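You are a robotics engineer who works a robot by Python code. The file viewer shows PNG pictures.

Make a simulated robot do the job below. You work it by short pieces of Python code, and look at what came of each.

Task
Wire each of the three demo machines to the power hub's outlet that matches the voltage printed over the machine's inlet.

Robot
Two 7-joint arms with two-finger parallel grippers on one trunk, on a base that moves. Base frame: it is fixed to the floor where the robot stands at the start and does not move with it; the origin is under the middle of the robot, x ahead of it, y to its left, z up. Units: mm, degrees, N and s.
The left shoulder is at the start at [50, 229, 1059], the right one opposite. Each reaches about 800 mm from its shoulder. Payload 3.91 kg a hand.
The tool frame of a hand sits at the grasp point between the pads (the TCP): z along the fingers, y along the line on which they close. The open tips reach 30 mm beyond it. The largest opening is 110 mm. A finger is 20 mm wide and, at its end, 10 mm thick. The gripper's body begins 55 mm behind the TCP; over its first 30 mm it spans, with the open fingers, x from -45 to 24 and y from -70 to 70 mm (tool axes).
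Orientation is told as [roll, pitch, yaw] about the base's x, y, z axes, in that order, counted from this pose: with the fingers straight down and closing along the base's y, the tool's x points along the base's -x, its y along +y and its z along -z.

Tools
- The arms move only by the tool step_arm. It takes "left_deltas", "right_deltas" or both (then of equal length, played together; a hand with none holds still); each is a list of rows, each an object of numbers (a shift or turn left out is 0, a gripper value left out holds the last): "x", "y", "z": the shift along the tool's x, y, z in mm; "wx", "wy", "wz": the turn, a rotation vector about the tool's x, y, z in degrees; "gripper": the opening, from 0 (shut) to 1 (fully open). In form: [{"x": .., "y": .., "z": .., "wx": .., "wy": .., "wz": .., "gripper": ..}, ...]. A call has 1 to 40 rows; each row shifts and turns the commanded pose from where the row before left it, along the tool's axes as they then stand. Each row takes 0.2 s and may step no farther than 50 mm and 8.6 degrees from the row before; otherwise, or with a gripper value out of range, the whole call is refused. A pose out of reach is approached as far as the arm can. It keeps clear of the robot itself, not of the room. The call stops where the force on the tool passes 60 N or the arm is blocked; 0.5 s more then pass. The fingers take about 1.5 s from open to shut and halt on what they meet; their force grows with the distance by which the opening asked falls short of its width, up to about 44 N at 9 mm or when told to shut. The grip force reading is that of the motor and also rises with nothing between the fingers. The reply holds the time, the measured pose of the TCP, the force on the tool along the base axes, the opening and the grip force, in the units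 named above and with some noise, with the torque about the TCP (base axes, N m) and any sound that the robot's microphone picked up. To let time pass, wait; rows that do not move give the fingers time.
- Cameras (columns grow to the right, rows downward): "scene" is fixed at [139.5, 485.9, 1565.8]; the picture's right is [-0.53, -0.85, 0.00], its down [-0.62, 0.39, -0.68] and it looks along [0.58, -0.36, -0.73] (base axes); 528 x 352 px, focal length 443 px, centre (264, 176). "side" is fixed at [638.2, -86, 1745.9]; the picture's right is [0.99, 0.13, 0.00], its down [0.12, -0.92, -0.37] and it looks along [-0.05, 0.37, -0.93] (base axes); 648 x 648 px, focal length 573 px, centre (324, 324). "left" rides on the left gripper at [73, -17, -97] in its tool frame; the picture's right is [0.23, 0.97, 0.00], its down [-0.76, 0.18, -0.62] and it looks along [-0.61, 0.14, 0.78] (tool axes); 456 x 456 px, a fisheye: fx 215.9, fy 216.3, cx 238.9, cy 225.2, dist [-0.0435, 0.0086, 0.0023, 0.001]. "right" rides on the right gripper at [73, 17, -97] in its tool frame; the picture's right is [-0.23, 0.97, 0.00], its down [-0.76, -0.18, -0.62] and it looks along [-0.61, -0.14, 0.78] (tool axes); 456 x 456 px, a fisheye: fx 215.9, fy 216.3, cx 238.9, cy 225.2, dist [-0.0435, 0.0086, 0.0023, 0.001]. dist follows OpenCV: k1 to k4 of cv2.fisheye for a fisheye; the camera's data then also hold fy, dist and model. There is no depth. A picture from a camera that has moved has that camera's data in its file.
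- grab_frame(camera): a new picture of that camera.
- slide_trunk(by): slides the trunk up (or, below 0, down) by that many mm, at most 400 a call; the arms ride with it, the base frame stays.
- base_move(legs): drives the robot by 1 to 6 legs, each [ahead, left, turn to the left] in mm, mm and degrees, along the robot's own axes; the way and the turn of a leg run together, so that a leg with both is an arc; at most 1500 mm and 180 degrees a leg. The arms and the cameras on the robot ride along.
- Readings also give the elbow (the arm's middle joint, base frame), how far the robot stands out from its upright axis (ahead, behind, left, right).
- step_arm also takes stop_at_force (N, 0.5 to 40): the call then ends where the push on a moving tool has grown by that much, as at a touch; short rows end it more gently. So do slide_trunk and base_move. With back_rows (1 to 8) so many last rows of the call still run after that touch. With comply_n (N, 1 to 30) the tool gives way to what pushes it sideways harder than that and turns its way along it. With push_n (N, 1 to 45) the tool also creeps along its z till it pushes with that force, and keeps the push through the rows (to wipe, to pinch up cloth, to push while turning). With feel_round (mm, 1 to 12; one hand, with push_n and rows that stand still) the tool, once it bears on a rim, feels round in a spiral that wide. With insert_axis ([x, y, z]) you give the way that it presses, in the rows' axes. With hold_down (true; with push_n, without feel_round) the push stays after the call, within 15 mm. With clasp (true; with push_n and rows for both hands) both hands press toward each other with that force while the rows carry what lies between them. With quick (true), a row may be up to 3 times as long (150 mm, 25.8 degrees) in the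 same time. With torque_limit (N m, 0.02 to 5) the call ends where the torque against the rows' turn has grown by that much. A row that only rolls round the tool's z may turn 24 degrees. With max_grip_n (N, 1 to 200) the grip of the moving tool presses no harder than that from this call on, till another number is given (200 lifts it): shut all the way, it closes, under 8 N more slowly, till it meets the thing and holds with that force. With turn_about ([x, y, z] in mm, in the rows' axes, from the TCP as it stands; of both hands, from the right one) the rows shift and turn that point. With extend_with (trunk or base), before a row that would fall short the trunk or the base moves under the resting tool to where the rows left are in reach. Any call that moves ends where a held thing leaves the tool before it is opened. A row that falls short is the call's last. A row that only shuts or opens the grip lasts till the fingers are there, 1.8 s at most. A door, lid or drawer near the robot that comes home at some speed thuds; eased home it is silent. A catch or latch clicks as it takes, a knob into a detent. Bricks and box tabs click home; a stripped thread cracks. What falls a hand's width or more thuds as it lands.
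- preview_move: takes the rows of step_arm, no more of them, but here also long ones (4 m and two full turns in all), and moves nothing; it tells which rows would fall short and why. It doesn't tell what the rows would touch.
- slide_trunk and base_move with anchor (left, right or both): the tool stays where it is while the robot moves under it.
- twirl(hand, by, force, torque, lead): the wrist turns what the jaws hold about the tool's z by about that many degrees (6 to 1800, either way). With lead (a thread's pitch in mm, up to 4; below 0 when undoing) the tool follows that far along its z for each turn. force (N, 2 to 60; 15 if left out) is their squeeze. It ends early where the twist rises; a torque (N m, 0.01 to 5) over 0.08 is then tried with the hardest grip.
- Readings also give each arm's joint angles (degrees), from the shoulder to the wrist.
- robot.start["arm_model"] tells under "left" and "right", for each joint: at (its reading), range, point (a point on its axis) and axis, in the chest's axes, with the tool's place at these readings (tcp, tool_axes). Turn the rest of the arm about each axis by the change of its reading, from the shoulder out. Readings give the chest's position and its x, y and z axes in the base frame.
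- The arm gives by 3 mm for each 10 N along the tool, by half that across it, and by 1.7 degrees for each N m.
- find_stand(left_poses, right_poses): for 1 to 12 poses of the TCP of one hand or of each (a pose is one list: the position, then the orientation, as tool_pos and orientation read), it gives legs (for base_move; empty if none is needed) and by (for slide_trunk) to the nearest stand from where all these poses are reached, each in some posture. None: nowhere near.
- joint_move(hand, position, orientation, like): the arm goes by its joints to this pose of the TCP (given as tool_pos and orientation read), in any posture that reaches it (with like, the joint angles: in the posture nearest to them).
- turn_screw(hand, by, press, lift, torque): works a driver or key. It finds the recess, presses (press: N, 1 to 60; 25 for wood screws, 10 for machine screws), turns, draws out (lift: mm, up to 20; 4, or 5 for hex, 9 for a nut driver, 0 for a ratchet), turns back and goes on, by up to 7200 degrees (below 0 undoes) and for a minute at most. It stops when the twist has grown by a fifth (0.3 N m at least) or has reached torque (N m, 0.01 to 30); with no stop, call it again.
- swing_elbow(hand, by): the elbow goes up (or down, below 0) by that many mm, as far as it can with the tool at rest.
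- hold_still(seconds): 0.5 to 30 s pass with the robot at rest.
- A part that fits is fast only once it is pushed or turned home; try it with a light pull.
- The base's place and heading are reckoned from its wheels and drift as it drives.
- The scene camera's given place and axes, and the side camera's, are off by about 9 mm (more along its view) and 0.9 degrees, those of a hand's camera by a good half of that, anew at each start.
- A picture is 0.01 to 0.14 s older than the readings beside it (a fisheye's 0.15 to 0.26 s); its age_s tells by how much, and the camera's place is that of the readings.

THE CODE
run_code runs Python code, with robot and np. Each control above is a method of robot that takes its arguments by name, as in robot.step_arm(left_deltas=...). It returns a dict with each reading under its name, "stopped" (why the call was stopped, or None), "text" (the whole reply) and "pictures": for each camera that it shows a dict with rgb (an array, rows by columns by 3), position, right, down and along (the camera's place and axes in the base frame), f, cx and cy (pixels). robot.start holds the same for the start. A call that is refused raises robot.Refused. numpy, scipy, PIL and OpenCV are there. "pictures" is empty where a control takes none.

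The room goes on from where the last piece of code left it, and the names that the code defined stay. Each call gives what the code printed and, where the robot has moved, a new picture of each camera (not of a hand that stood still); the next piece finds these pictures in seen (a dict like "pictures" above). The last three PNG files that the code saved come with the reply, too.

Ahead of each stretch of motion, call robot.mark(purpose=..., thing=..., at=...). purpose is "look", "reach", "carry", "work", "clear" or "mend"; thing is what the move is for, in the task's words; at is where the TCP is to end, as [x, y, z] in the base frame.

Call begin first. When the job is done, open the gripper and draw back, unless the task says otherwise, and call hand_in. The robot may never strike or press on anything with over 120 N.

Request:
begin()

```text
The code runs in /workdir/runs/start0.
t: 0.0
left_tool_pos: [307.4, 280.6, 1139.6]
left_orientation: [0.0, 0.0, 0.0]
left_wrist_force: [-0.5, 0.1, 0.0]
left_wrist_torque: [0.01, 0.01, 0.05]
left_gripper_width: 110.1
left_grip_force: 0.1
left_joint angles: [-5.2, 127.4, 40.9, 111.4, -42.0, 101.4, -137.7]
left_elbow: [82.2, 467.6, 1258.7]
right_tool_pos: [415.8, -23.2, 1131.4]
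right_orientation: [0.0, 0.1, 0.0]
right_wrist_force: [0.1, 0.3, -0.2]
right_wrist_torque: [0.03, 0.0, 0.03]
right_gripper_width: 110.0
right_grip_force: 0.0
right_joint angles: [113.5, 12.6, -72.3, 79.5, -69.5, 115.2, -104.8]
right_elbow: [329.3, -277.2, 1184.9]
trunk travel left (down, up): [-279.0, 224.0]
robot x, y, heading: [-2.8, 1.6, 0.1]
stands out: [461.0, 295.0, 542.0, 346.0]
chest position: [0.4, 0.3, 1059.7]
chest axes: [[1.0, 0.0, 0.0], [0.0, 1.0, 0.0], [0.0, 0.0, 1.0]]
at 0 s; pictures: scene, right, left, side
```

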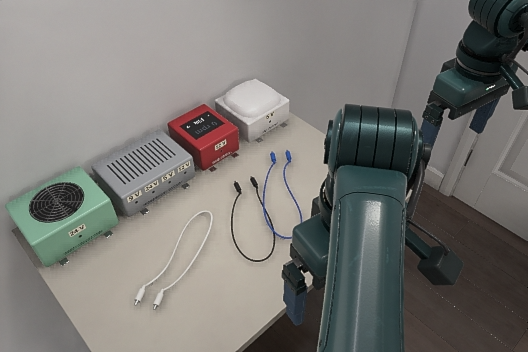

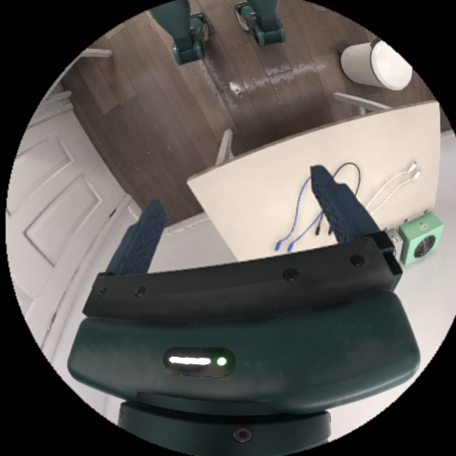

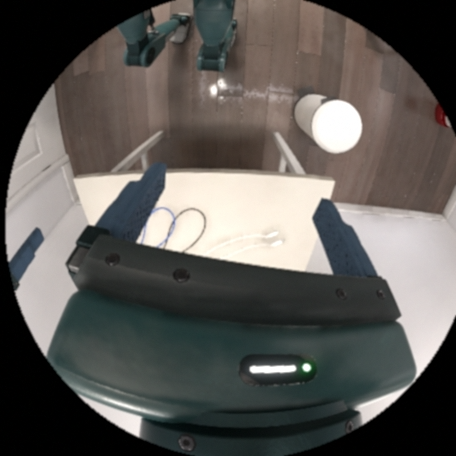

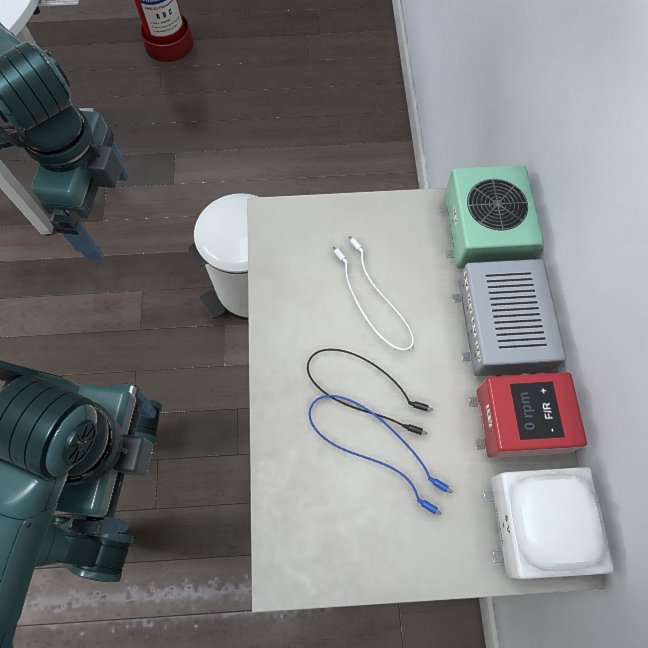

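```python
from PIL import Image
import cv2, json
print(robot.start.keys())
print(robot.start['arm_model'])
P=robot.start['pictures']
for k,v in P.items():
    print(k,{a:b for a,b in v.items() if a!='rgb'})
def crop(img,box,s,name):
    im=Image.fromarray(np.asarray(img).astype(np.uint8)).crop(box)
    im=im.resize((int(im.width*s),int(im.height*s)),Image.BICUBIC); im.save(name)
def avg(cam,n=12):
    fr=[robot.grab_frame(camera=cam)['pictures'][cam] for i in range(n)]
    d=dict(fr[-1]); d['rgb']=np.mean([f['rgb'].astype(float) for f in fr],0).round().astype(np.uint8)
    return d
sc=avg('scene'); sd=avg('side')
crop(sc['rgb'],(0,130,210,280),6,'a.png')
crop(sc['rgb'],(150,70,320,210),7,'b.png')
crop(sd['rgb'],(280,150,630,600),3,'c.png')
```

```text
dict_keys(['stopped', 'text', 't', 'left_tool_pos', 'left_orientation', 'left_wrist_force', 'left_wrist_torque', 'left_gripper_width', 'left_grip_force', 'left_joint angles', 'left_elbow', 'right_tool_pos', 'right_orientation', 'right_wrist_force', 'right_wrist_torque', 'right_gripper_width', 'right_grip_force', 'right_joint angles', 'right_elbow', 'trunk travel left (down, up)', 'robot x, y, heading', 'stands out', 'chest position', 'chest axes', 'pictures', 'arm_model'])
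{'left': {'at': [-5.2, 127.44, 40.9, 111.43, -42.04, 101.36, -137.67], 'range': [[-66.0, 170.0], [-23.0, 147.0], [-147.0, 147.0], [2.0, 144.0], [-164.0, 164.0], [-115.0, 115.0], [-172.0, 172.0]], 'point': [[50.0, 164.6, 0.0], [50.0, 229.0, 0.0], [55.1, 302.8, 56.3], [83.1, 467.2, 196.7], [159.5, 415.6, 230.1], [307.3, 280.9, 270.3], [307.3, 280.8, 215.3]], 'axis': [[0.0, -1.0, 0.0], [0.9959, 0.0, -0.0906], [-0.0551, -0.794, -0.6055], [0.5977, 0.4595, -0.657], [-0.7244, 0.6606, -0.197], [0.6739, 0.7388, -0.0005], [0.0003, 0.0004, 1.0]], 'slides': [False, False, False, False, False, False, False], 'tcp': [307.2, 280.8, 80.3], 'tool_axes': [[-1.0, 0.0006, 0.0003], [0.0006, 1.0, -0.0004], [-0.0003, -0.0004, -1.0]]}, 'right': {'at': [113.51, 12.57, -72.33, 79.49, -69.5, 115.16, -104.8], 'range': [[-66.0, 170.0], [-23.0, 147.0], [-147.0, 147.0], [2.0, 144.0], [-164.0, 164.0], [-115.0, 115.0], [-172.0, 172.0]], 'point': [[50.0, -164.6, 0.0], [50.0, -229.0, 0.0], [133.2, -249.2, 36.2], [328.8, -277.9, 127.9], [368.4, -201.6, 175.1], [415.5, -23.2, 262.0], [415.6, -23.1, 207.0]], 'axis': [[0.0, -1.0, 0.0], [0.3989, 0.0, -0.917], [0.895, -0.2177, 0.3893], [-0.4406, -0.2962, 0.8474], [0.2312, 0.8747, 0.426], [-0.9668, 0.2556, 0.0], [0.0003, 0.0009, -1.0]], 'slides': [False, False, False, False, False, False, False], 'tcp': [415.6, -23.0, 72.0], 'tool_axes': [[-1.0, 0.0002, -0.0003], [0.0002, 1.0, 0.0009], [0.0003, 0.0009, -1.0]]}}
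scene {'position': array([ 139.5,  485.9, 1565.8]), 'right': array([-0.5305, -0.8477,  0.    ]), 'down': array([-0.6184,  0.387 , -0.684 ]), 'along': array([ 0.5798, -0.3629, -0.7295]), 'f': 443.4, 'cx': 264.0, 'cy': 176.0, 'age_s': 0.039}
right {'position': array([ 342.6,   -5.3, 1228.5]), 'right': array([0.2287, 0.9735, 0.0015]), 'down': array([ 0.7608, -0.1798,  0.6237]), 'along': array([ 0.6074, -0.1414, -0.7817]), 'f': 215.9, 'cx': 238.9, 'cy': 225.2, 'fy': 216.3, 'dist': array([-0.0435,  0.0086,  0.0023,  0.001 ]), 'model': 'fisheye', 'age_s': 0.222}
left {'position': array([ 235.5,  264.5, 1237.6]), 'right': array([-2.252e-01,  9.743e-01,  2.000e-04]), 'down': array([0.7618, 0.1759, 0.6235]), 'along': array([ 0.6074,  0.1406, -0.7818]), 'f': 215.9, 'cx': 238.9, 'cy': 225.2, 'fy': 216.3, 'dist': array([-0.0435,  0.0086,  0.0023,  0.001 ]), 'model': 'fisheye', 'age_s': 0.188}
side {'position': array([ 638.2,  -86. , 1745.9]), 'right': array([0.9913, 0.1317, 0.    ]), 'down': array([ 0.1223, -0.9202, -0.3718]), 'along': array([-0.049 ,  0.3685, -0.9283]), 'f': 573.1, 'cx': 324.0, 'cy': 324.0, 'age_s': 0.075}
at 0 s; pictures: a.png, b.png, c.png
```

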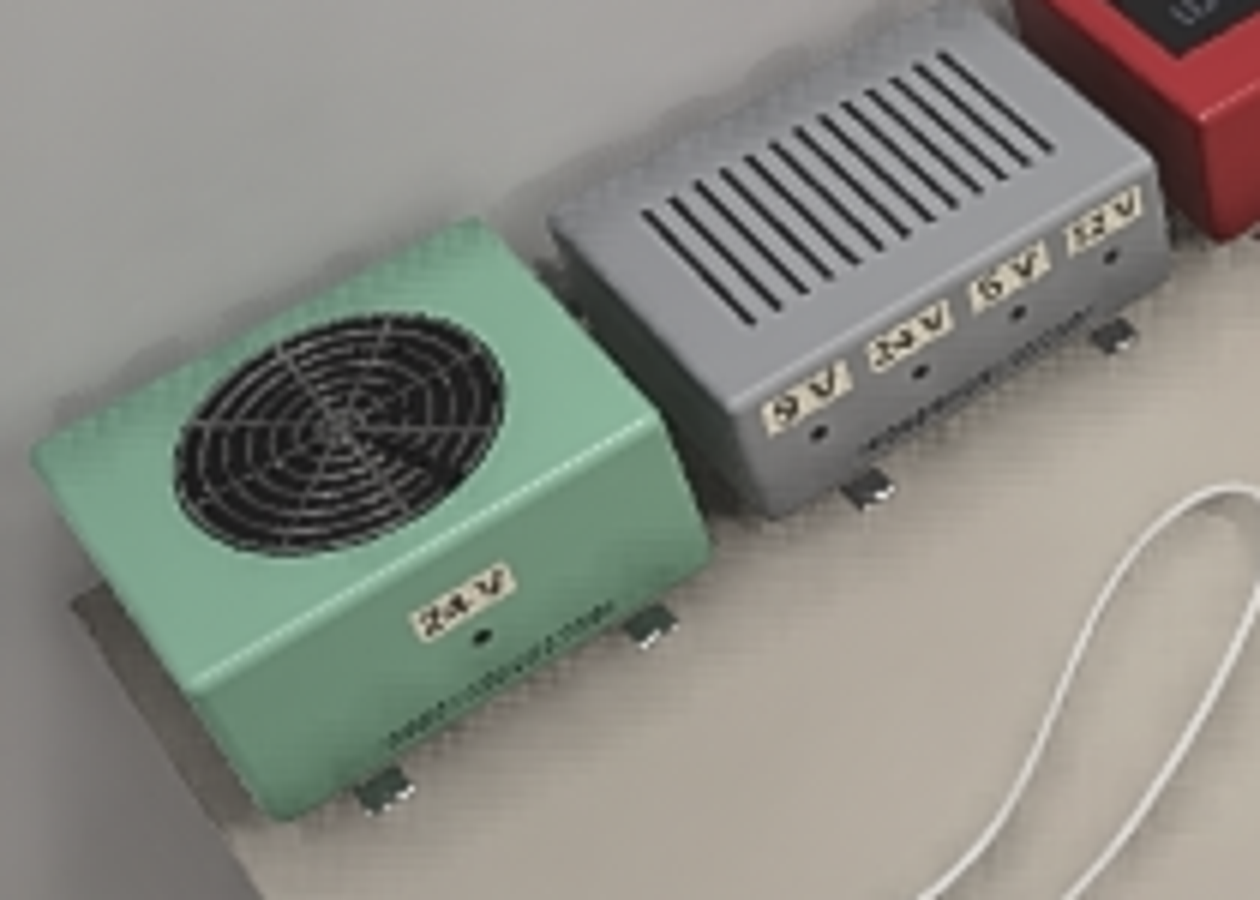

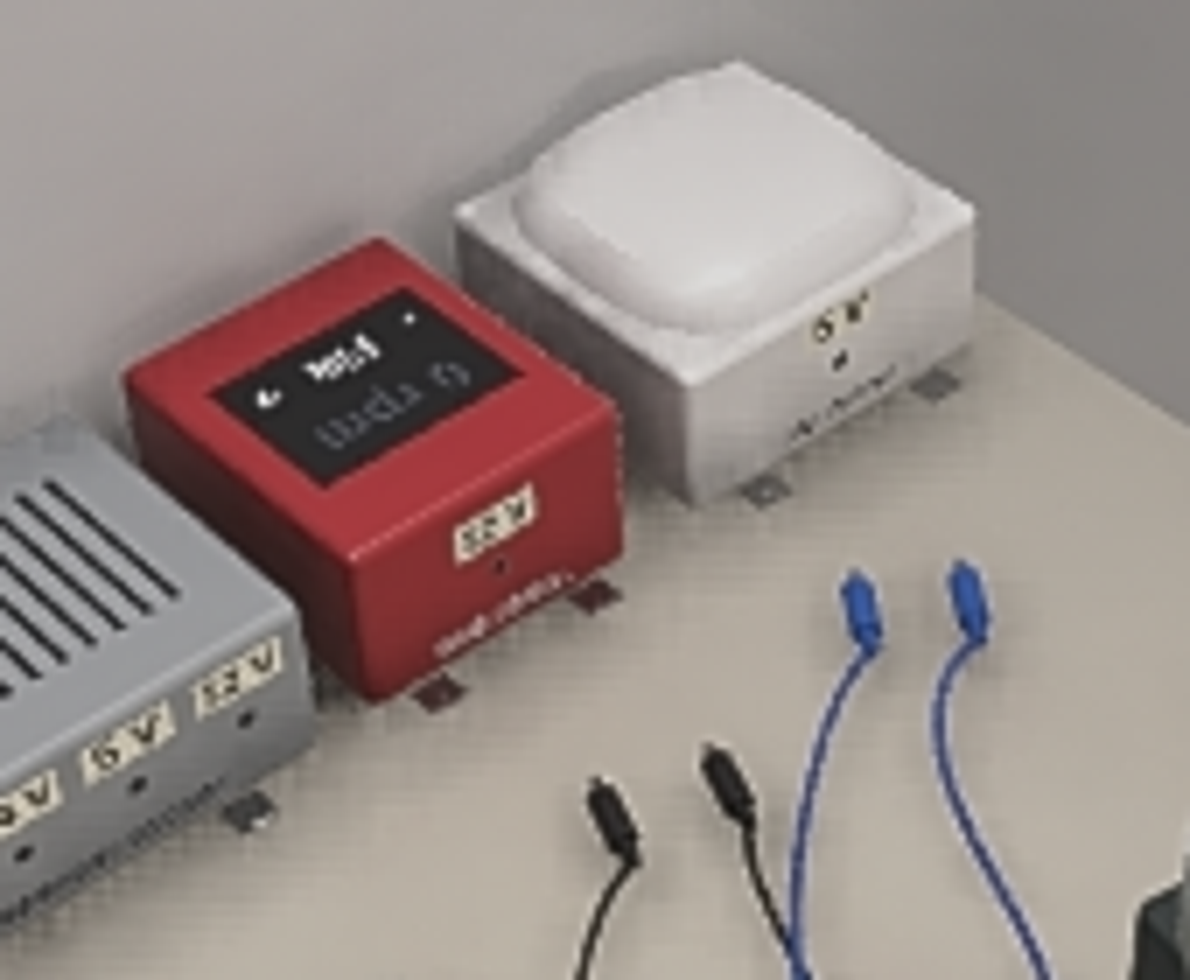

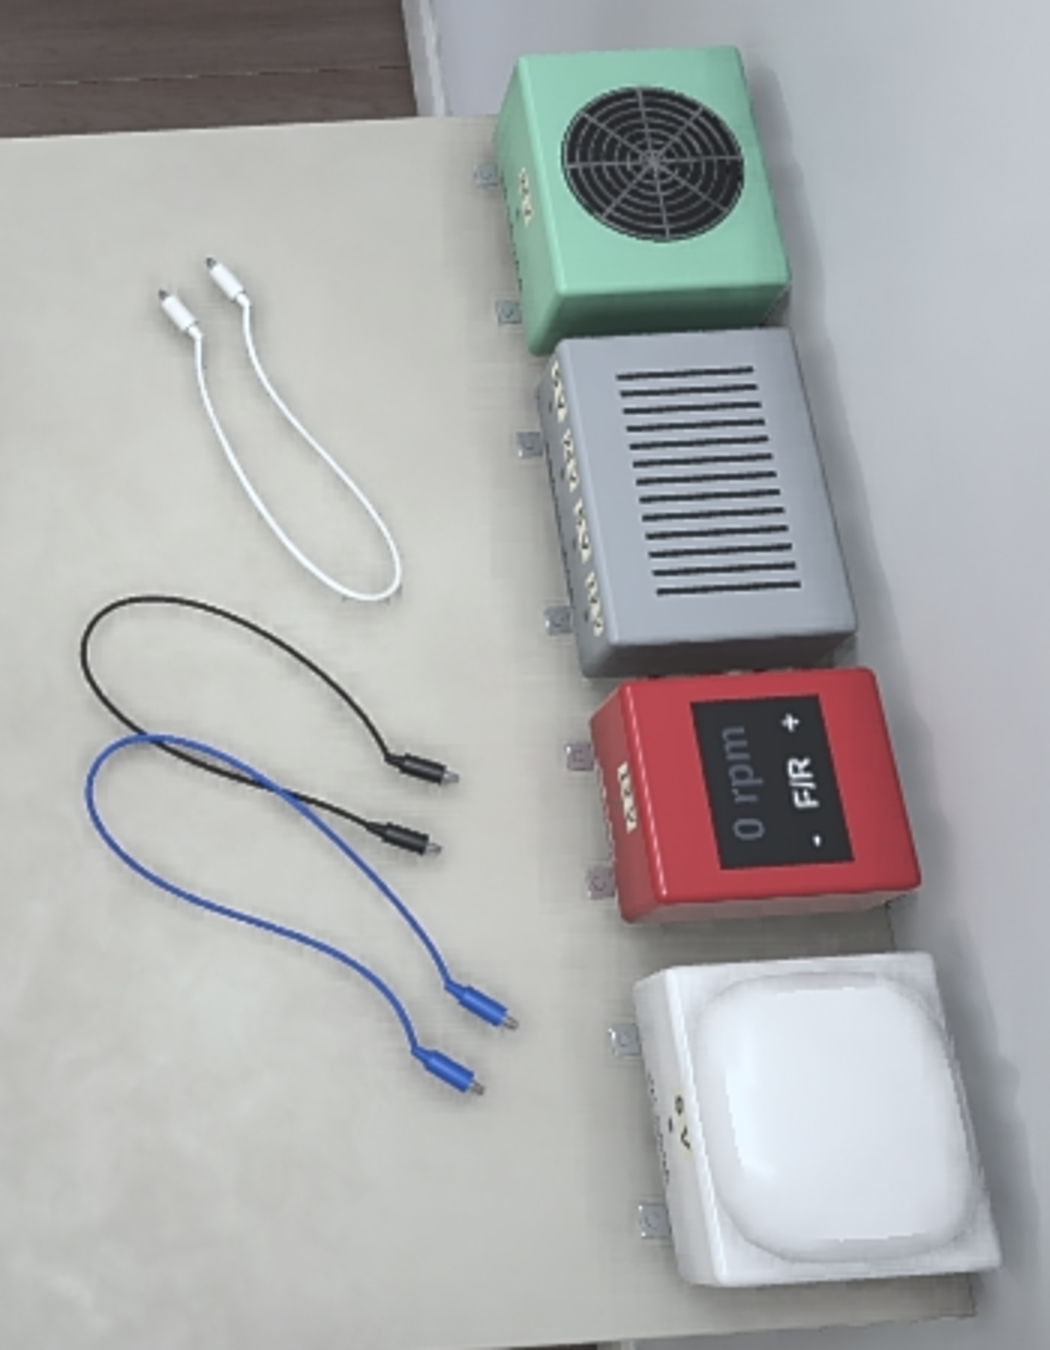

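```python
sc=avg('scene',30); sd=avg('side',30)
def tile(items,name,cols=3):
    ims=[]
    for img,box,s in items:
        im=Image.fromarray(np.asarray(img).astype(np.uint8)).crop(box)
        ims.append(im.resize((int(im.width*s),int(im.height*s)),Image.LANCZOS))
    w=max(i.width for i in ims);h=max(i.height for i in ims)
    rows=(len(ims)+cols-1)//cols
    o=Image.new('RGB',(w*cols,h*rows))
    for k,i in enumerate(ims): o.paste(i,((k%cols)*w,(k//cols)*h))
    o.save(name)
tile([(sc['rgb'],(258,106,282,130),20),(sd['rgb'],(496,512,520,536),20),(sc['rgb'],(123,186,147,210),20),(sc['rgb'],(157,166,181,190),20),(sd['rgb'],(454,268,478,292),20),(sd['rgb'],(462,315,486,339),20)],'a.png')
crop(sd['rgb'],(395,385,465,525),9,'b.png')
tile([(sd['rgb'],(320,225,380,275),10),(sc['rgb'],(120,275,180,325),10)],'c.png',2)
```

```text
at 0 s; pictures: a.png, b.png, c.png
```

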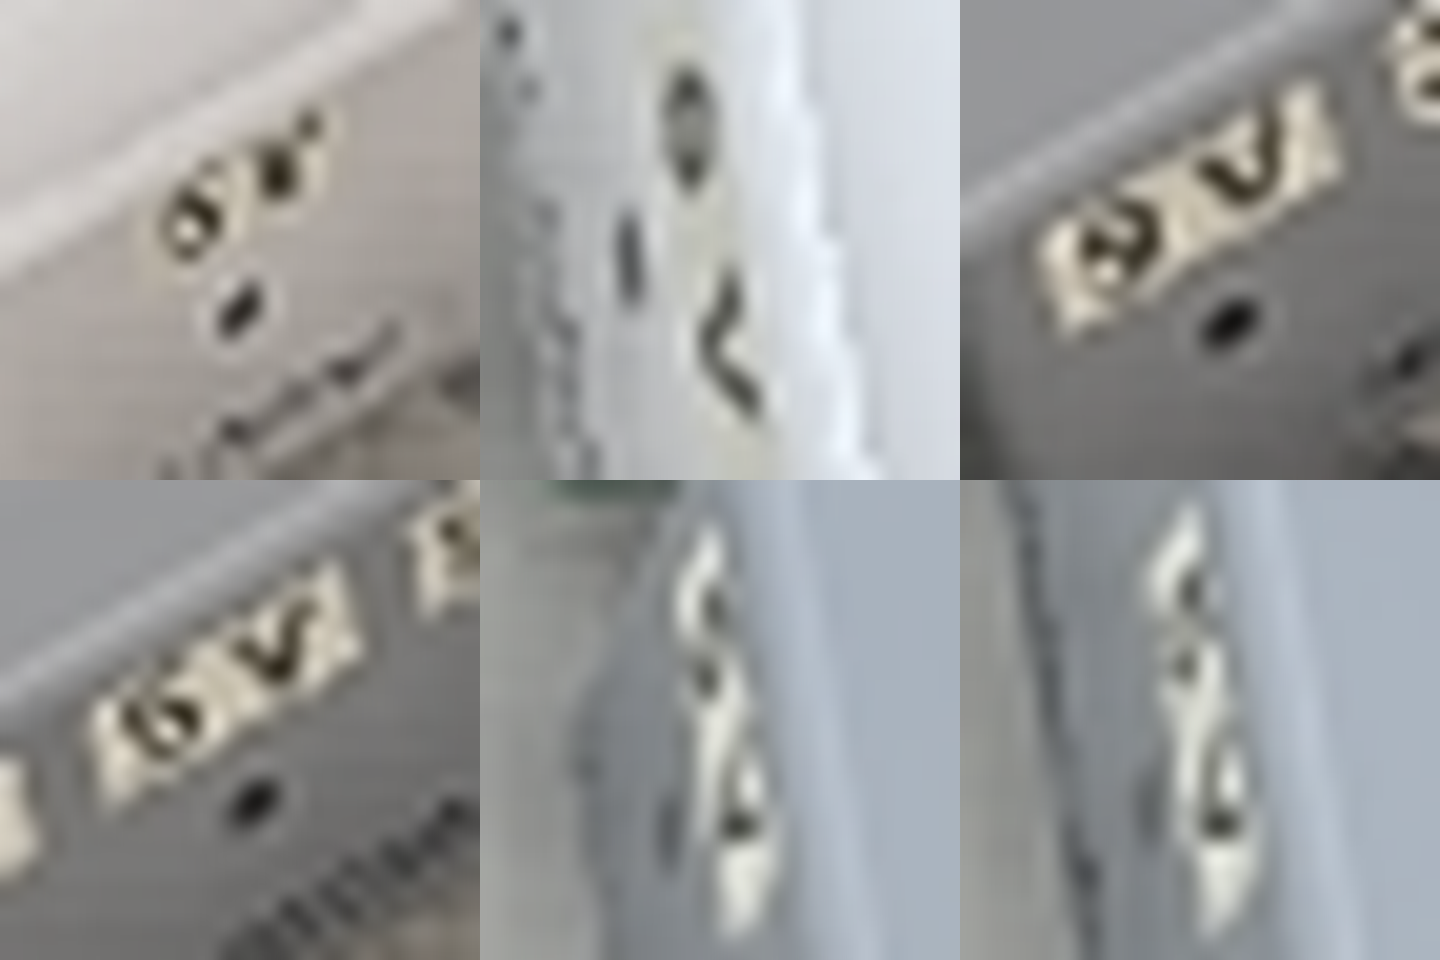

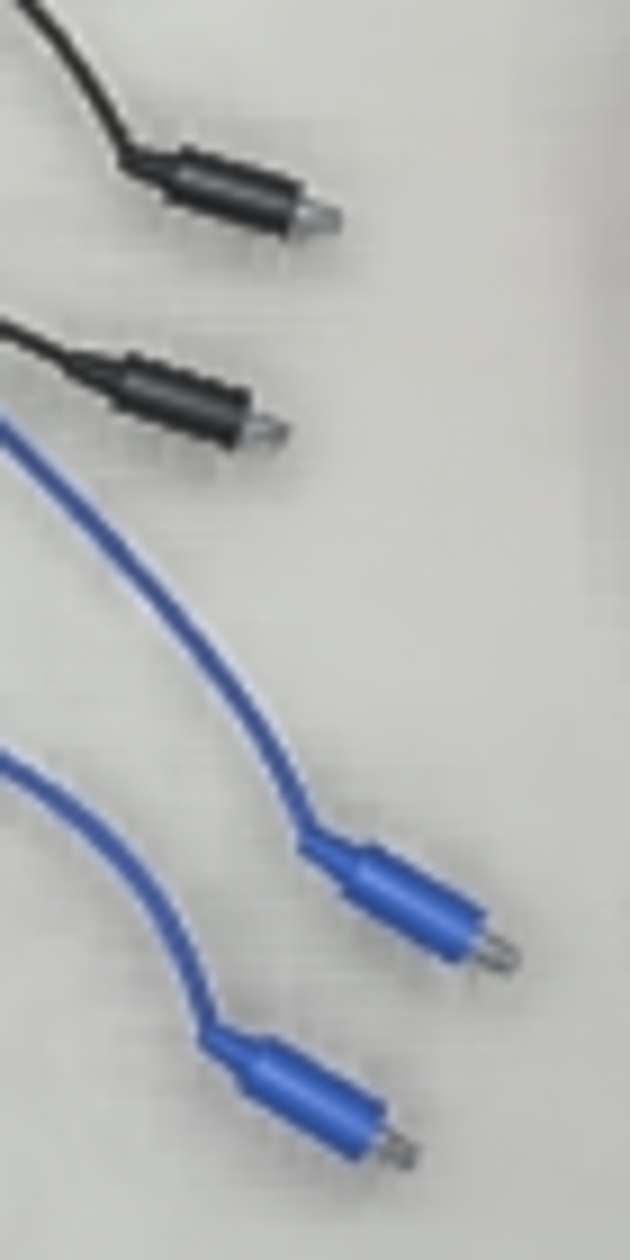

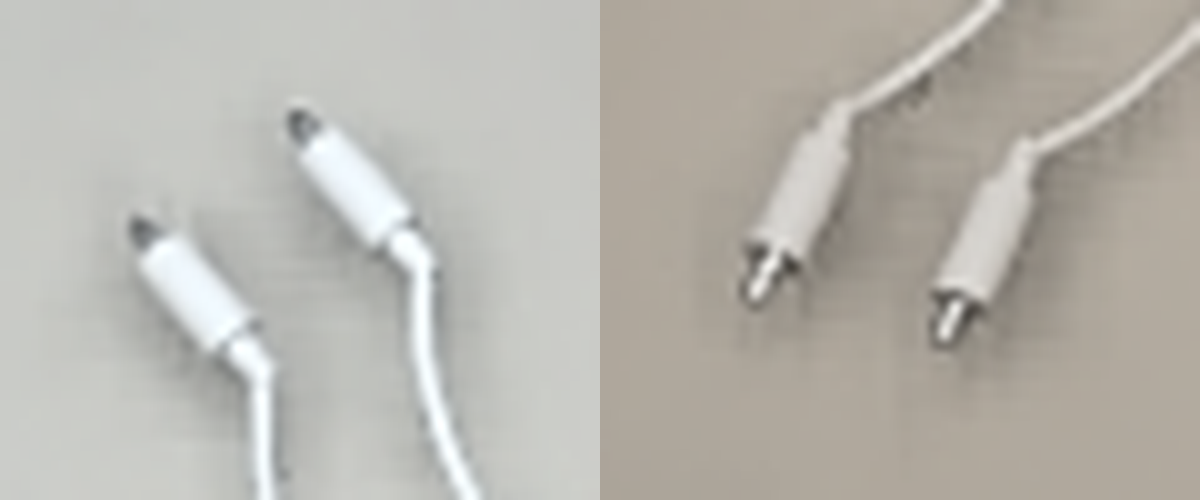

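```python
from scipy.spatial.transform import Rotation as Rot
from scipy.optimize import least_squares
np.set_printoptions(precision=2,suppress=True,linewidth=160)
def camR(c):
    M=np.array([c['right'],c['down'],c['along']]).T
    U,_,Vt=np.linalg.svd(M); return U@Vt
def ray(c,uv):
    if c.get('model')=='fisheye':
        x=(uv[0]-c['cx'])/c['f'];y=(uv[1]-c['cy'])/c['fy'];r=np.hypot(x,y);k=c['dist'];t=r
        for i in range(30): t=r/(1+k[0]*t**2+k[1]*t**4+k[2]*t**6+k[3]*t**8)
        d=np.array([np.sin(t)*x/max(r,1e-9),np.sin(t)*y/max(r,1e-9),np.cos(t)])
    else:
        d=np.array([(uv[0]-c['cx'])/c['f'],(uv[1]-c['cy'])/c['f'],1.]);d/=np.linalg.norm(d)
    return np.array(c['position'],float),camR(c)@d
def proj(c,p):
    q=(np.asarray(p,float)-c['position'])@camR(c)
    if c.get('model')=='fisheye':
        r=np.hypot(q[...,0],q[...,1]);t=np.arctan2(r,q[...,2]);k=c['dist']
        td=t*(1+k[0]*t**2+k[1]*t**4+k[2]*t**6+k[3]*t**8)
        return np.stack([c['cx']+c['f']*td*q[...,0]/r,c['cy']+c['fy']*td*q[...,1]/r],-1)
    return np.stack([c['cx']+c['f']*q[...,0]/q[...,2],c['cy']+c['f']*q[...,1]/q[...,2]],-1)
def tri(obs):
    A=np.zeros((3,3));b=np.zeros(3);rs=[ray(c,uv) for c,uv in obs]
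    for o,d in rs:
        M=np.eye(3)-np.outer(d,d);A+=M;b+=M@o
    p=np.linalg.solve(A,b)
    return p,np.array([np.linalg.norm(np.cross(p-o,d)) for o,d in rs])
def onz(c,uv,z):
    o,d=ray(c,uv);return o+d*(z-o[2])/d[2]
A=lambda x,y:(x/6,130+y/6);B=lambda x,y:(150+x/7,70+y/7);C=lambda x,y:(280+x/3,150+y/3)
D=lambda x,y:(395+x/9,385+y/9)
F={'fan':(A(483,637),C(518,214)),'h9':(A(820,433),(454+190/20,268+350/20)),'h24':(A(921,372),C(558,473)),'h5':(A(1018,313),(462+193/20,315+325/20)),'h12':(A(1111,257),C(587,617)),
'red':(B(501,566),C(614,808)),'lamp':((258+240/20,106+312/20),(496+150/20,512+260/20)),
'ft1':(A(385,790),C(486,176)),'ft2':(A(651,625),C(509,312)),'ht1':(A(868,488),C(529,444)),'ht2':(A(1114,336),C(557,621)),'rt1':(B(439,692),C(578,756)),'rt2':(B(594,596),C(599,882)),'lt1':(B(767,491),C(623,1040)),'lt2':(B(936,384),C(653,1221)),
'k1':(B(610,814),D(233,193)),'k2':(B(726,778),D(182,402)),'b1':(B(860,604),D(415,904)),'b2':(B(968,595),D(312,1098)),
'w1':((120+197/10,275+195/10),(320+35.8,225+18.7)),'w2':((120+383/10,275+240/10),(320+19.8,225+29.4)),
'fanc':(A(341,430),C(653,161))}
T={}
for k,(a,b) in F.items():
    T[k],e=tri([(sc,a),(sd,b)]);print(k,T[k],e)
```

```text
fan [801.83 524.82 807.32] [2.4 2.4]
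h9 [827.72 392.26 807.08] [2.6 2.6]
h24 [834.08 348.84 808.49] [2.01 2.01]
h5 [845.67 305.36 805.98] [2.82 2.82]
h12 [854.66 261.59 804.81] [2.55 2.55]
red [873.72 152.47 805.55] [1.61 1.61]
lamp [906.94 -10.38 804.26] [2.59 2.59]
ft1 [785.53 573.98 772.72] [2.32 2.32]
ft2 [805.44 473.41 772.47] [2.89 2.89]
ht1 [822.64 382.29 773.08] [2.39 2.39]
ht2 [844.91 269.28 771.62] [2.27 2.27]
rt1 [859.98 188.04 773.12] [2.19 2.19]
rt2 [874.29 116.98 772.37] [2.42 2.42]
lt1 [890.    32.91 771.67] [2.55 2.55]
lt2 [908.27 -56.65 771.07] [2.42 2.42]
k1 [771.31 167.41 779.28] [1.36 1.36]
k2 [764.3  125.84 779.92] [1.62 1.62]
b1 [812.76  40.15 779.02] [1.92 1.92]
b2 [796.38   4.05 778.46] [2.03 2.03]
w1 [625.   468.16 781.6 ] [1.53 1.53]
w2 [597.31 441.31 781.09] [1.57 1.57]
fanc [871.84 539.15 857.91] [3.12 3.12]
at 0 s; pictures: none, as the robot has not moved
```

```python
L0=avg('left',12);R0=avg('right',12)
crop(L0['rgb'],(0,0,456,456),2.6,'a.png');crop(R0['rgb'],(0,0,456,456),2.6,'b.png')
pts=np.array([T[k] for k in ['ft1','ft2','ht1','ht2','rt1','rt2','lt1','lt2']])
d=np.linalg.svd(pts-pts.mean(0))[2][0];print(d,np.degrees(np.arctan(-d[0]/d[1])))
yaw0=11.0
U=np.array([np.cos(np.radians(yaw0)),np.sin(np.radians(yaw0)),0]);V=np.array([-U[1],U[0],0]);Z=np.array([0,0,1.])
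uv=lambda p:np.array([p@U,p@V,p[2]])
for k in T: print(k,uv(T[k]))
for q in [(247.5,197.5),(252.5,611),(604,588)]: print(uv(onz(sd,q,773)))
def ln(ps):
    p=np.array([onz(sd,C(*q),776) for q in ps]);return np.linalg.norm(np.diff(p,axis=0),axis=1).sum()
print('white',ln([(197,335),(203,390),(235,470),(290,550),(335,590),(365,599),(395,585),(398,555),(370,500),(300,425),(260,370),(246,300)]))
print('black',ln([(388,760),(350,700),(290,650),(220,612),(150,598),(100,615),(83,655),(100,700),(150,742),(220,772),(320,802),(372,825)]))
print('blue',ln([(447,985),(400,910),(330,835),(260,778),(200,745),(150,737),(105,755),(90,795),(110,845),(180,897),(300,938),(370,975),(400,1010),(414,1050)]))
for q in [(140,65),(212,70),(185,42)]: print('foot',onz(L0,q,30))
print('bin',onz(sd,(232,232),300))
for nm,a,b in [('redtop',B(352,555),C(625,684)),('hubtop',A(735,410),C(560,340)),('lamptop',B(690,382),C(665,969))]: print(nm,uv(tri([(sc,a),(sd,b)])[0]))
tile([(sd['rgb'],(20,100,140,280),5),(sc['rgb'],(265,240,325,330),10),(sc['rgb'],(410,60,520,160),6)],'c.png')
```

```text
[ 0.19 -0.98 -0.  ] 10.965539639075107
fan [887.23 362.18 807.32]
h9 [887.36 227.12 807.08]
h24 [885.32 183.28 808.49]
h5 [888.4  138.39 805.98]
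h12 [888.87  93.71 804.81]
red [886.76 -17.05 805.55]
lamp [ 888.3  -183.24  804.26]
ft1 [880.62 413.55 772.72]
ft2 [880.97 311.02 772.47]
ht1 [880.48 218.3  773.08]
ht2 [880.77 103.11 771.62]
rt1 [880.06  20.49 773.12]
rt2 [880.55 -51.99 772.37]
lt1 [ 879.93 -137.51  771.67]
lt2 [ 880.78 -228.92  771.07]
k1 [789.08  17.17 779.28]
k2 [774.27 -22.3  779.92]
b1 [ 805.48 -115.67  779.02]
b2 [ 782.52 -147.98  778.46]
w1 [702.85 340.31 781.6 ]
w2 [670.54 319.23 781.09]
fanc [958.7  362.88 857.91]
[496.54 464.79 773.  ]
[ 496.48 -280.81  773.  ]
[1038.6  -281.39  773.  ]
white 453.0011681407796
black 437.5653438680026
blue 513.633450160158
foot [ 190.44 -309.47   30.  ]
foot [192.7  110.05  30.  ]
foot [ 41.92 -70.16  30.  ]
bin [259.1  738.16 300.  ]
redtop [891.24  41.36 846.  ]
hubtop [888.9  253.78 840.9 ]
lamptop [ 889.14 -108.66  836.62]
at 0 s; pictures: a.png, b.png, c.png
```

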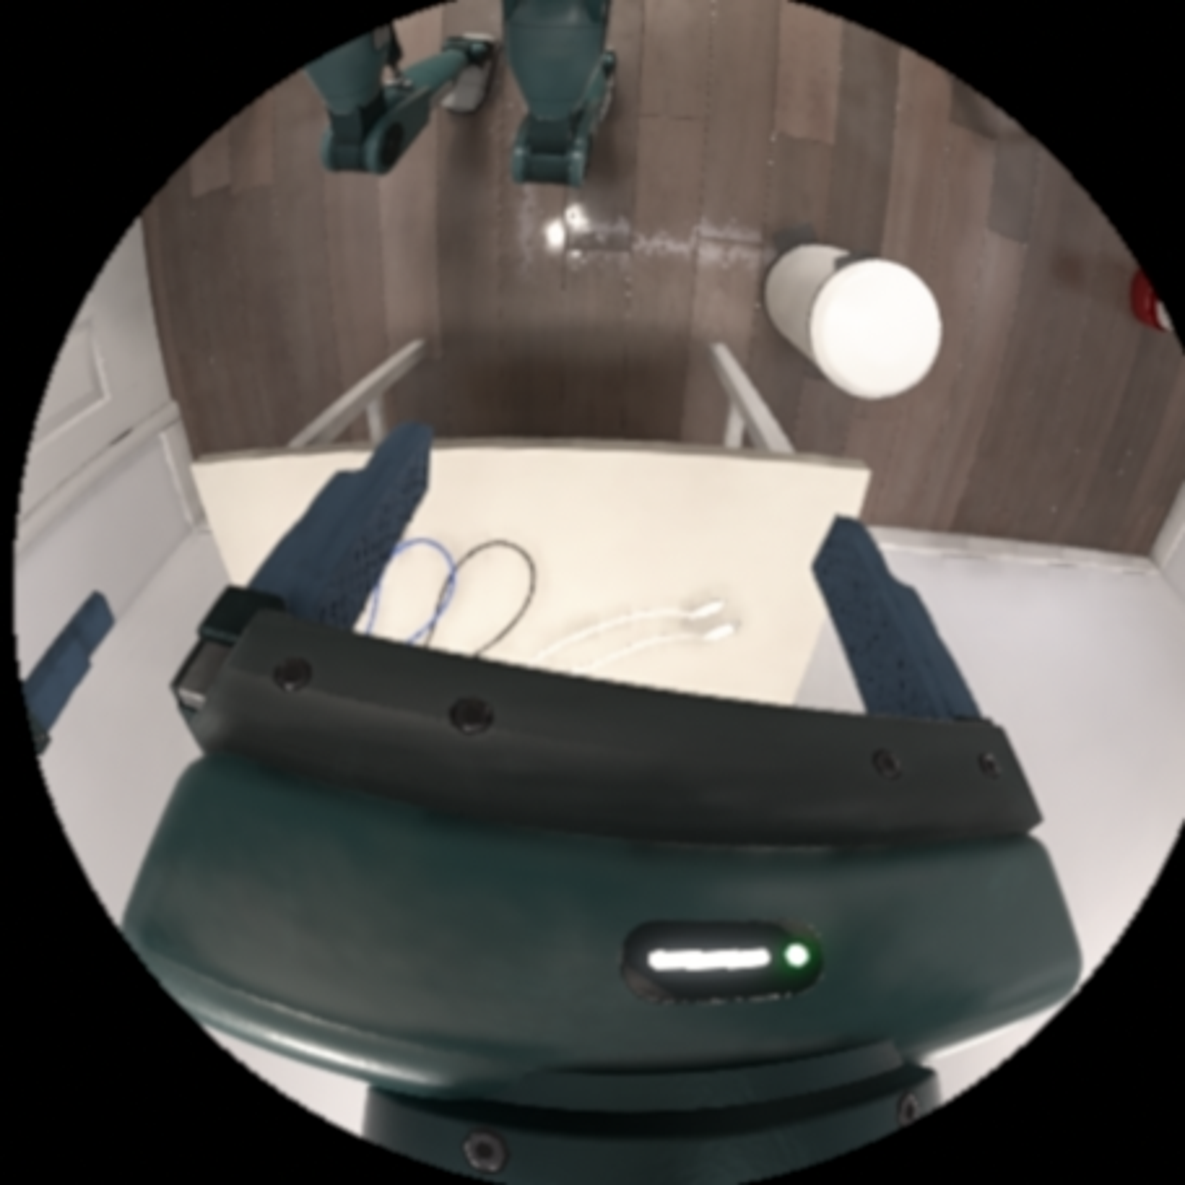

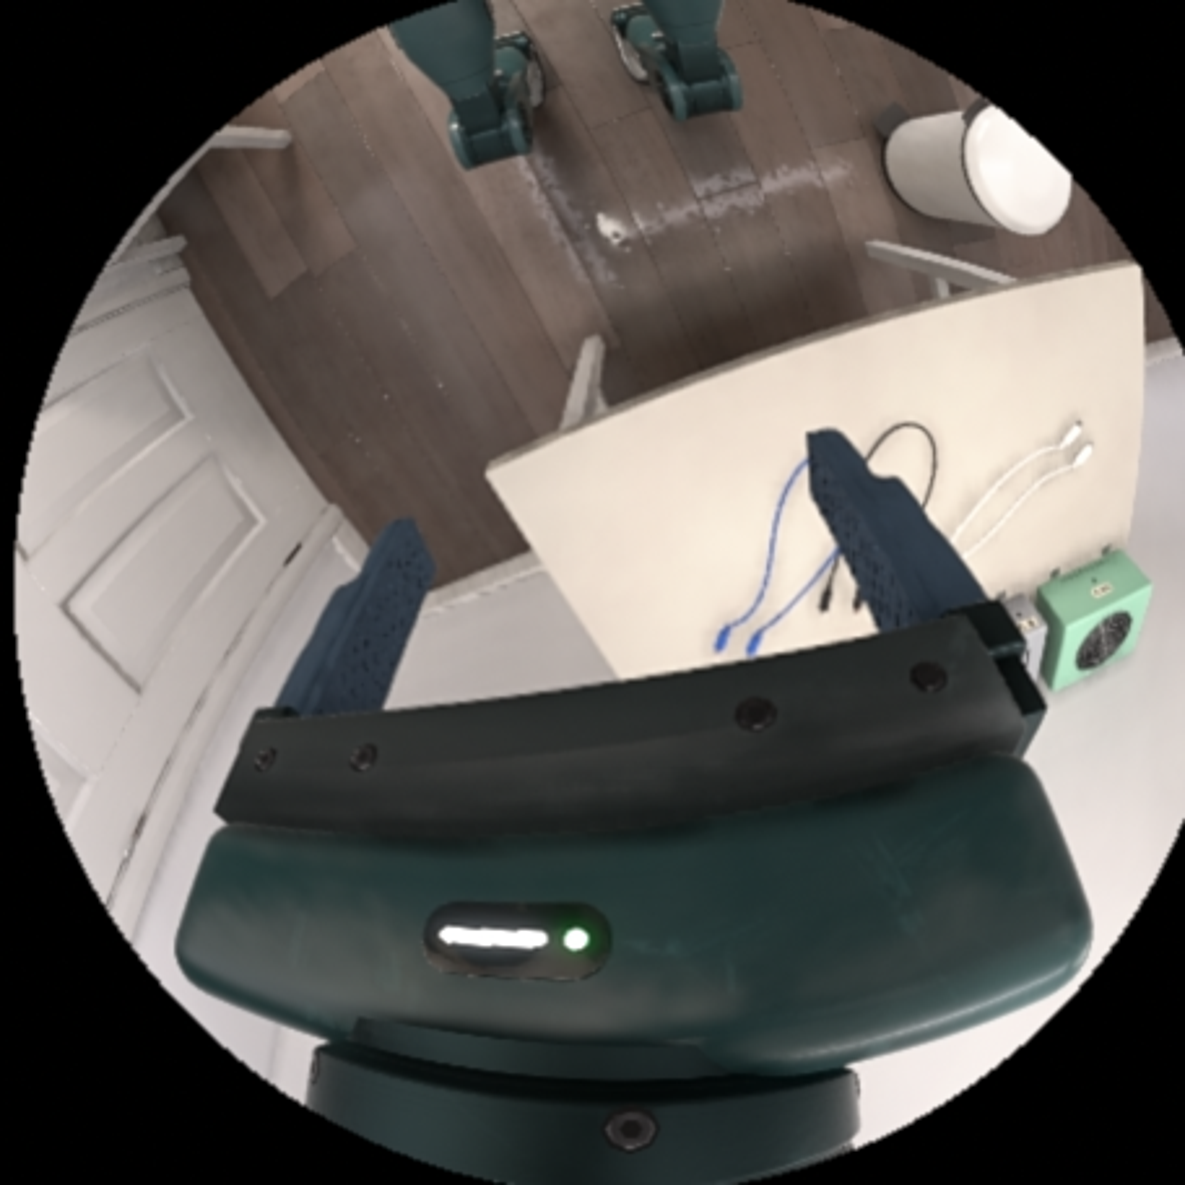

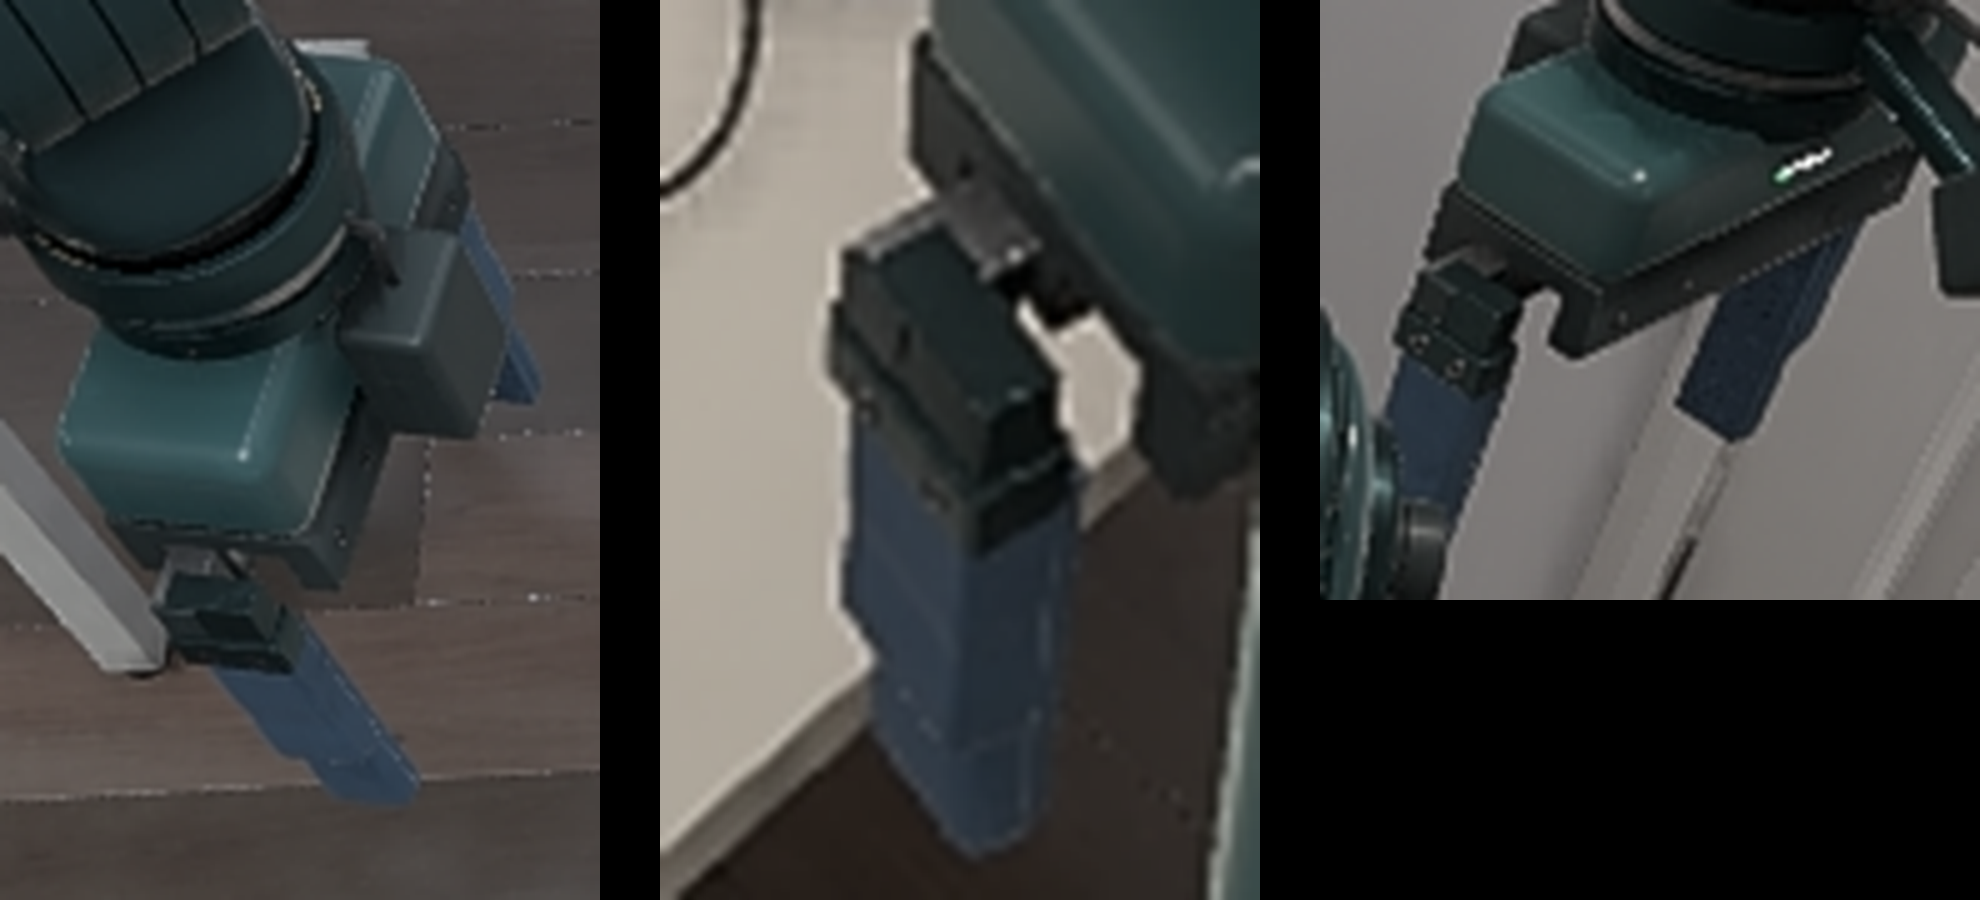

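```python
E=lambda x,y:(x/2.6,y/2.6)
for a,b in [((422,345),(598,340)),((718,347),(870,245)),((358,165),(492,157)),((548,178),(705,110))]:
    p,e=tri([(L0,E(*a)),(R0,E(*b))]);print(p,uv(p),e)
AM=robot.start['arm_model']
RD=np.diag([-1.,1,-1])
def ori2R(o): return Rot.from_euler('xyz',o,degrees=True).as_matrix()@RD
def R2ori(R): return Rot.from_matrix(R@RD).as_euler('xyz',degrees=True)
def fk(h,q):
    m=AM[h];R=np.eye(3);t=np.zeros(3);el=None
    for i in range(7):
        p=np.array(m['point'][i]);a=np.array(m['axis'][i]);a/=np.linalg.norm(a)
        if i==3: el=R@p+t
        Ri=Rot.from_rotvec(a*np.radians(q[i]-m['at'][i])).as_matrix()
        t=R@(p-Ri@p)+t;R=R@Ri
    return R@np.array(m['tcp'])+t,R@np.array(m['tool_axes']).T,el
def ik(h,p,R,q0,w=0.02):
    rg=np.array(AM[h]['range'])
    def f(q):
        a,b,_=fk(h,q);return np.r_[a-p,3*np.degrees(Rot.from_matrix(b@R.T).as_rotvec()),w*(q-q0)]
    s=least_squares(f,np.clip(q0,rg[:,0]+.1,rg[:,1]-.1),bounds=(rg[:,0],rg[:,1]));return s.x,np.linalg.norm(s.fun[:6])
# plug axes
ax={'k1':(D(128,160),D(341,220)),'k2':(D(68,362),D(289,434)),'b1':(D(303,840),D(518,962)),'b2':(D(203,1032),D(417,1160)),'w1':((320+42.2,225+26.5),(320+29.3,225+11.2)),'w2':((320+26.4,225+37.2),(320+13.5,225+21.9))}
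YAW={}
for k,(a,b) in ax.items():
    a=onz(sd,a,T[k][2]);b=onz(sd,b,T[k][2]);YAW[k]=np.degrees(np.arctan2(*(b-a)[1::-1]));print(k,YAW[k],np.linalg.norm(b-a))
tilt=10
for h,seq in [('right',['k2','red','k1','h12','b2','lamp','b1','h5']),('left',['w1','fan','w2','h24'])]:
    for ub,vb in [(290,130)]:
        c=U*ub+V*vb+Z*1059.7;Rb=np.array([U,V,Z]).T
        q=np.array(AM[h]['at']);p0,R0_,_=fk(h,q);o0=np.array([0,0,0.])
        for k in seq:
            o=np.array([0,-tilt,YAW.get(k,11)-11]);R=ori2R(o);p=Rb.T@(T[k]-c)-R[:,2]*26-(np.array([13,0,0]) if k not in YAW else 0)
            for s in np.linspace(0,1,9)[1:]:
                q,e=ik(h,p0+(p-p0)*s,ori2R(o0+(o-o0)*s),q)
            p0,o0=p,o
            print(h,k,q.round(0),round(e,1),fk(h,q)[2].round(0))
mk=lambda k:list(T[k]+Z*26-(U*17 if k not in YAW else 0))+[0,-tilt,YAW.get(k,11)]
print(robot.find_stand(left_poses=[mk(k) for k in ['w1','fan','w2','h24']],right_poses=[mk(k) for k in ['k2','red','k1','h12','b2','lamp','b1','h5']]))
```

```text
[ 613.5  -120.73   -3.47] [ 579.19 -235.58   -3.47] [2.57 2.57]
[492.18 556.62 -55.54] [589.34 452.48 -55.54] [2.02 2.02]
[ 196.66 -163.36  361.83] [ 161.88 -197.89  361.83] [1.17 1.17]
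[200.32 149.44 381.78] [225.16 108.47 381.78] [0.85 0.85]
k1 -8.721995418777535 41.60169501481444
k2 -10.865545726872645 42.9344744658794
b1 -22.253112401217297 43.1092838913892
b2 -23.165393462814254 42.86367769969703
w1 133.25767160288586 41.27540708094309
w2 133.86165949279825 40.9631123537118
right k2 [  83.   37.  -93.  102. -107.   83.  -92.] 0.0 [ 307. -401.  -32.]
right red [  86.   28.  -91.   76. -101.   80. -131.] 0.0 [ 332. -357.  -21.]
right k1 [  83.   30.  -93.   96. -107.   84.  -93.] 0.0 [ 327. -366.  -35.]
right h12 [  86.   11.  -91.   65. -102.   81. -125.] 0.0 [ 357. -268.  -24.]
right b2 [  82.   53.  -92.  101. -106.   81.  -96.] 0.0 [ 249. -466.  -27.]
right lamp [  85.   47.  -90.   76.  -97.   77. -150.] 0.0 [ 276. -441.  -20.]
right b1 [  83.   46.  -92.   96. -106.   82.  -96.] 0.0 [ 277. -439.  -30.]
right h5 [  85.    3.  -90.   58. -102.   81. -124.] 0.0 [ 360. -225.  -25.]
left w1 [-64. 147.  43. 108. -75.  65.   3.] 0.0 [297. 386. 104.]
left fan [ -66.  147.   44.   84.  -71.   51. -140.] 14.8 [300. 386.  96.]
left w2 [-65. 147.  47. 114. -78.  66.  12.] 0.0 [298. 387. 100.]
left h24 [ -66.  147.   53.  100.  -84.   40. -117.] 100.2 [300. 384.  98.]
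{'stopped': None, 'text': 'legs: [[300.0, 225.0, 0.0], [0.0, 0.0, 15.0]]\nby: 0.0', 'legs': [[300.0, 225.0, 0.0], [0.0, 0.0, 15.0]], 'by': 0.0, 'pictures': {}}
at 0 s; pictures: scene, side
```

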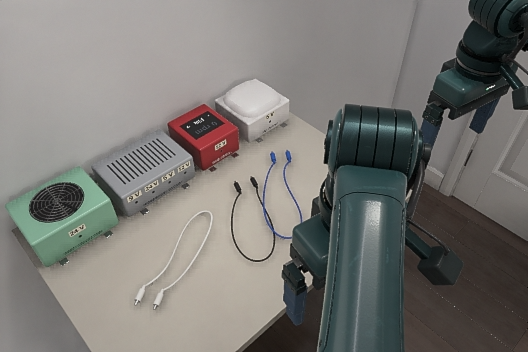

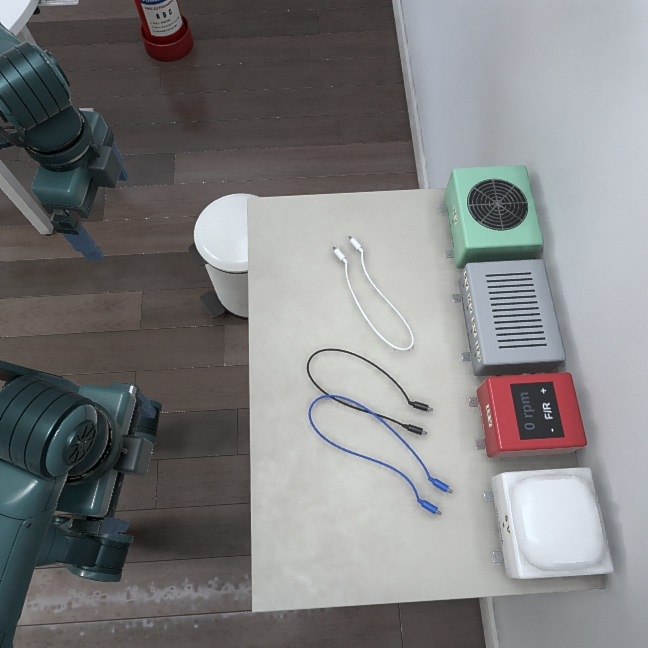

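```python
tgt=U*300+V*135
robot.mark(purpose='reach',thing='black cable plug',at=[float(x) for x in T['k2']+Z*25])
r=robot.base_move(legs=[[float(tgt[0]+2.8),float(tgt[1]-1.6),11.0]])
print(r['text']); last=r
```

```text
t: 2.4
left_tool_pos: [504.9, 544.3, 1140.5]
left_orientation: [-0.1, 0.1, 10.0]
left_wrist_force: [-0.2, -0.9, 0.6]
left_wrist_torque: [0.01, 0.01, -0.01]
left_gripper_width: 110.1
left_grip_force: 0.1
left_joint angles: [-5.2, 127.4, 40.9, 111.4, -42.0, 101.4, -137.7]
left_elbow: [250.5, 688.8, 1257.5]
right_tool_pos: [663.5, 264.8, 1132.4]
right_orientation: [0.1, 0.0, 10.0]
right_wrist_force: [-0.5, 0.2, 0.7]
right_wrist_torque: [0.02, 0.0, 0.0]
right_gripper_width: 110.0
right_grip_force: 0.0
right_joint angles: [113.5, 12.6, -72.3, 79.5, -69.5, 115.2, -104.8]
right_elbow: [620.3, -2.9, 1185.8]
trunk travel left (down, up): [-279.0, 224.0]
robot x, y, heading: [253.0, 216.9, 10.0]
stands out: [460.0, 295.0, 541.0, 346.0]
chest position: [250.1, 214.4, 1059.1]
chest axes: [[0.9848, 0.1738, 0.0003], [-0.1738, 0.9848, 0.0003], [-0.0002, -0.0003, 1.0]]
at 2 s; pictures: scene, right, left, side
```

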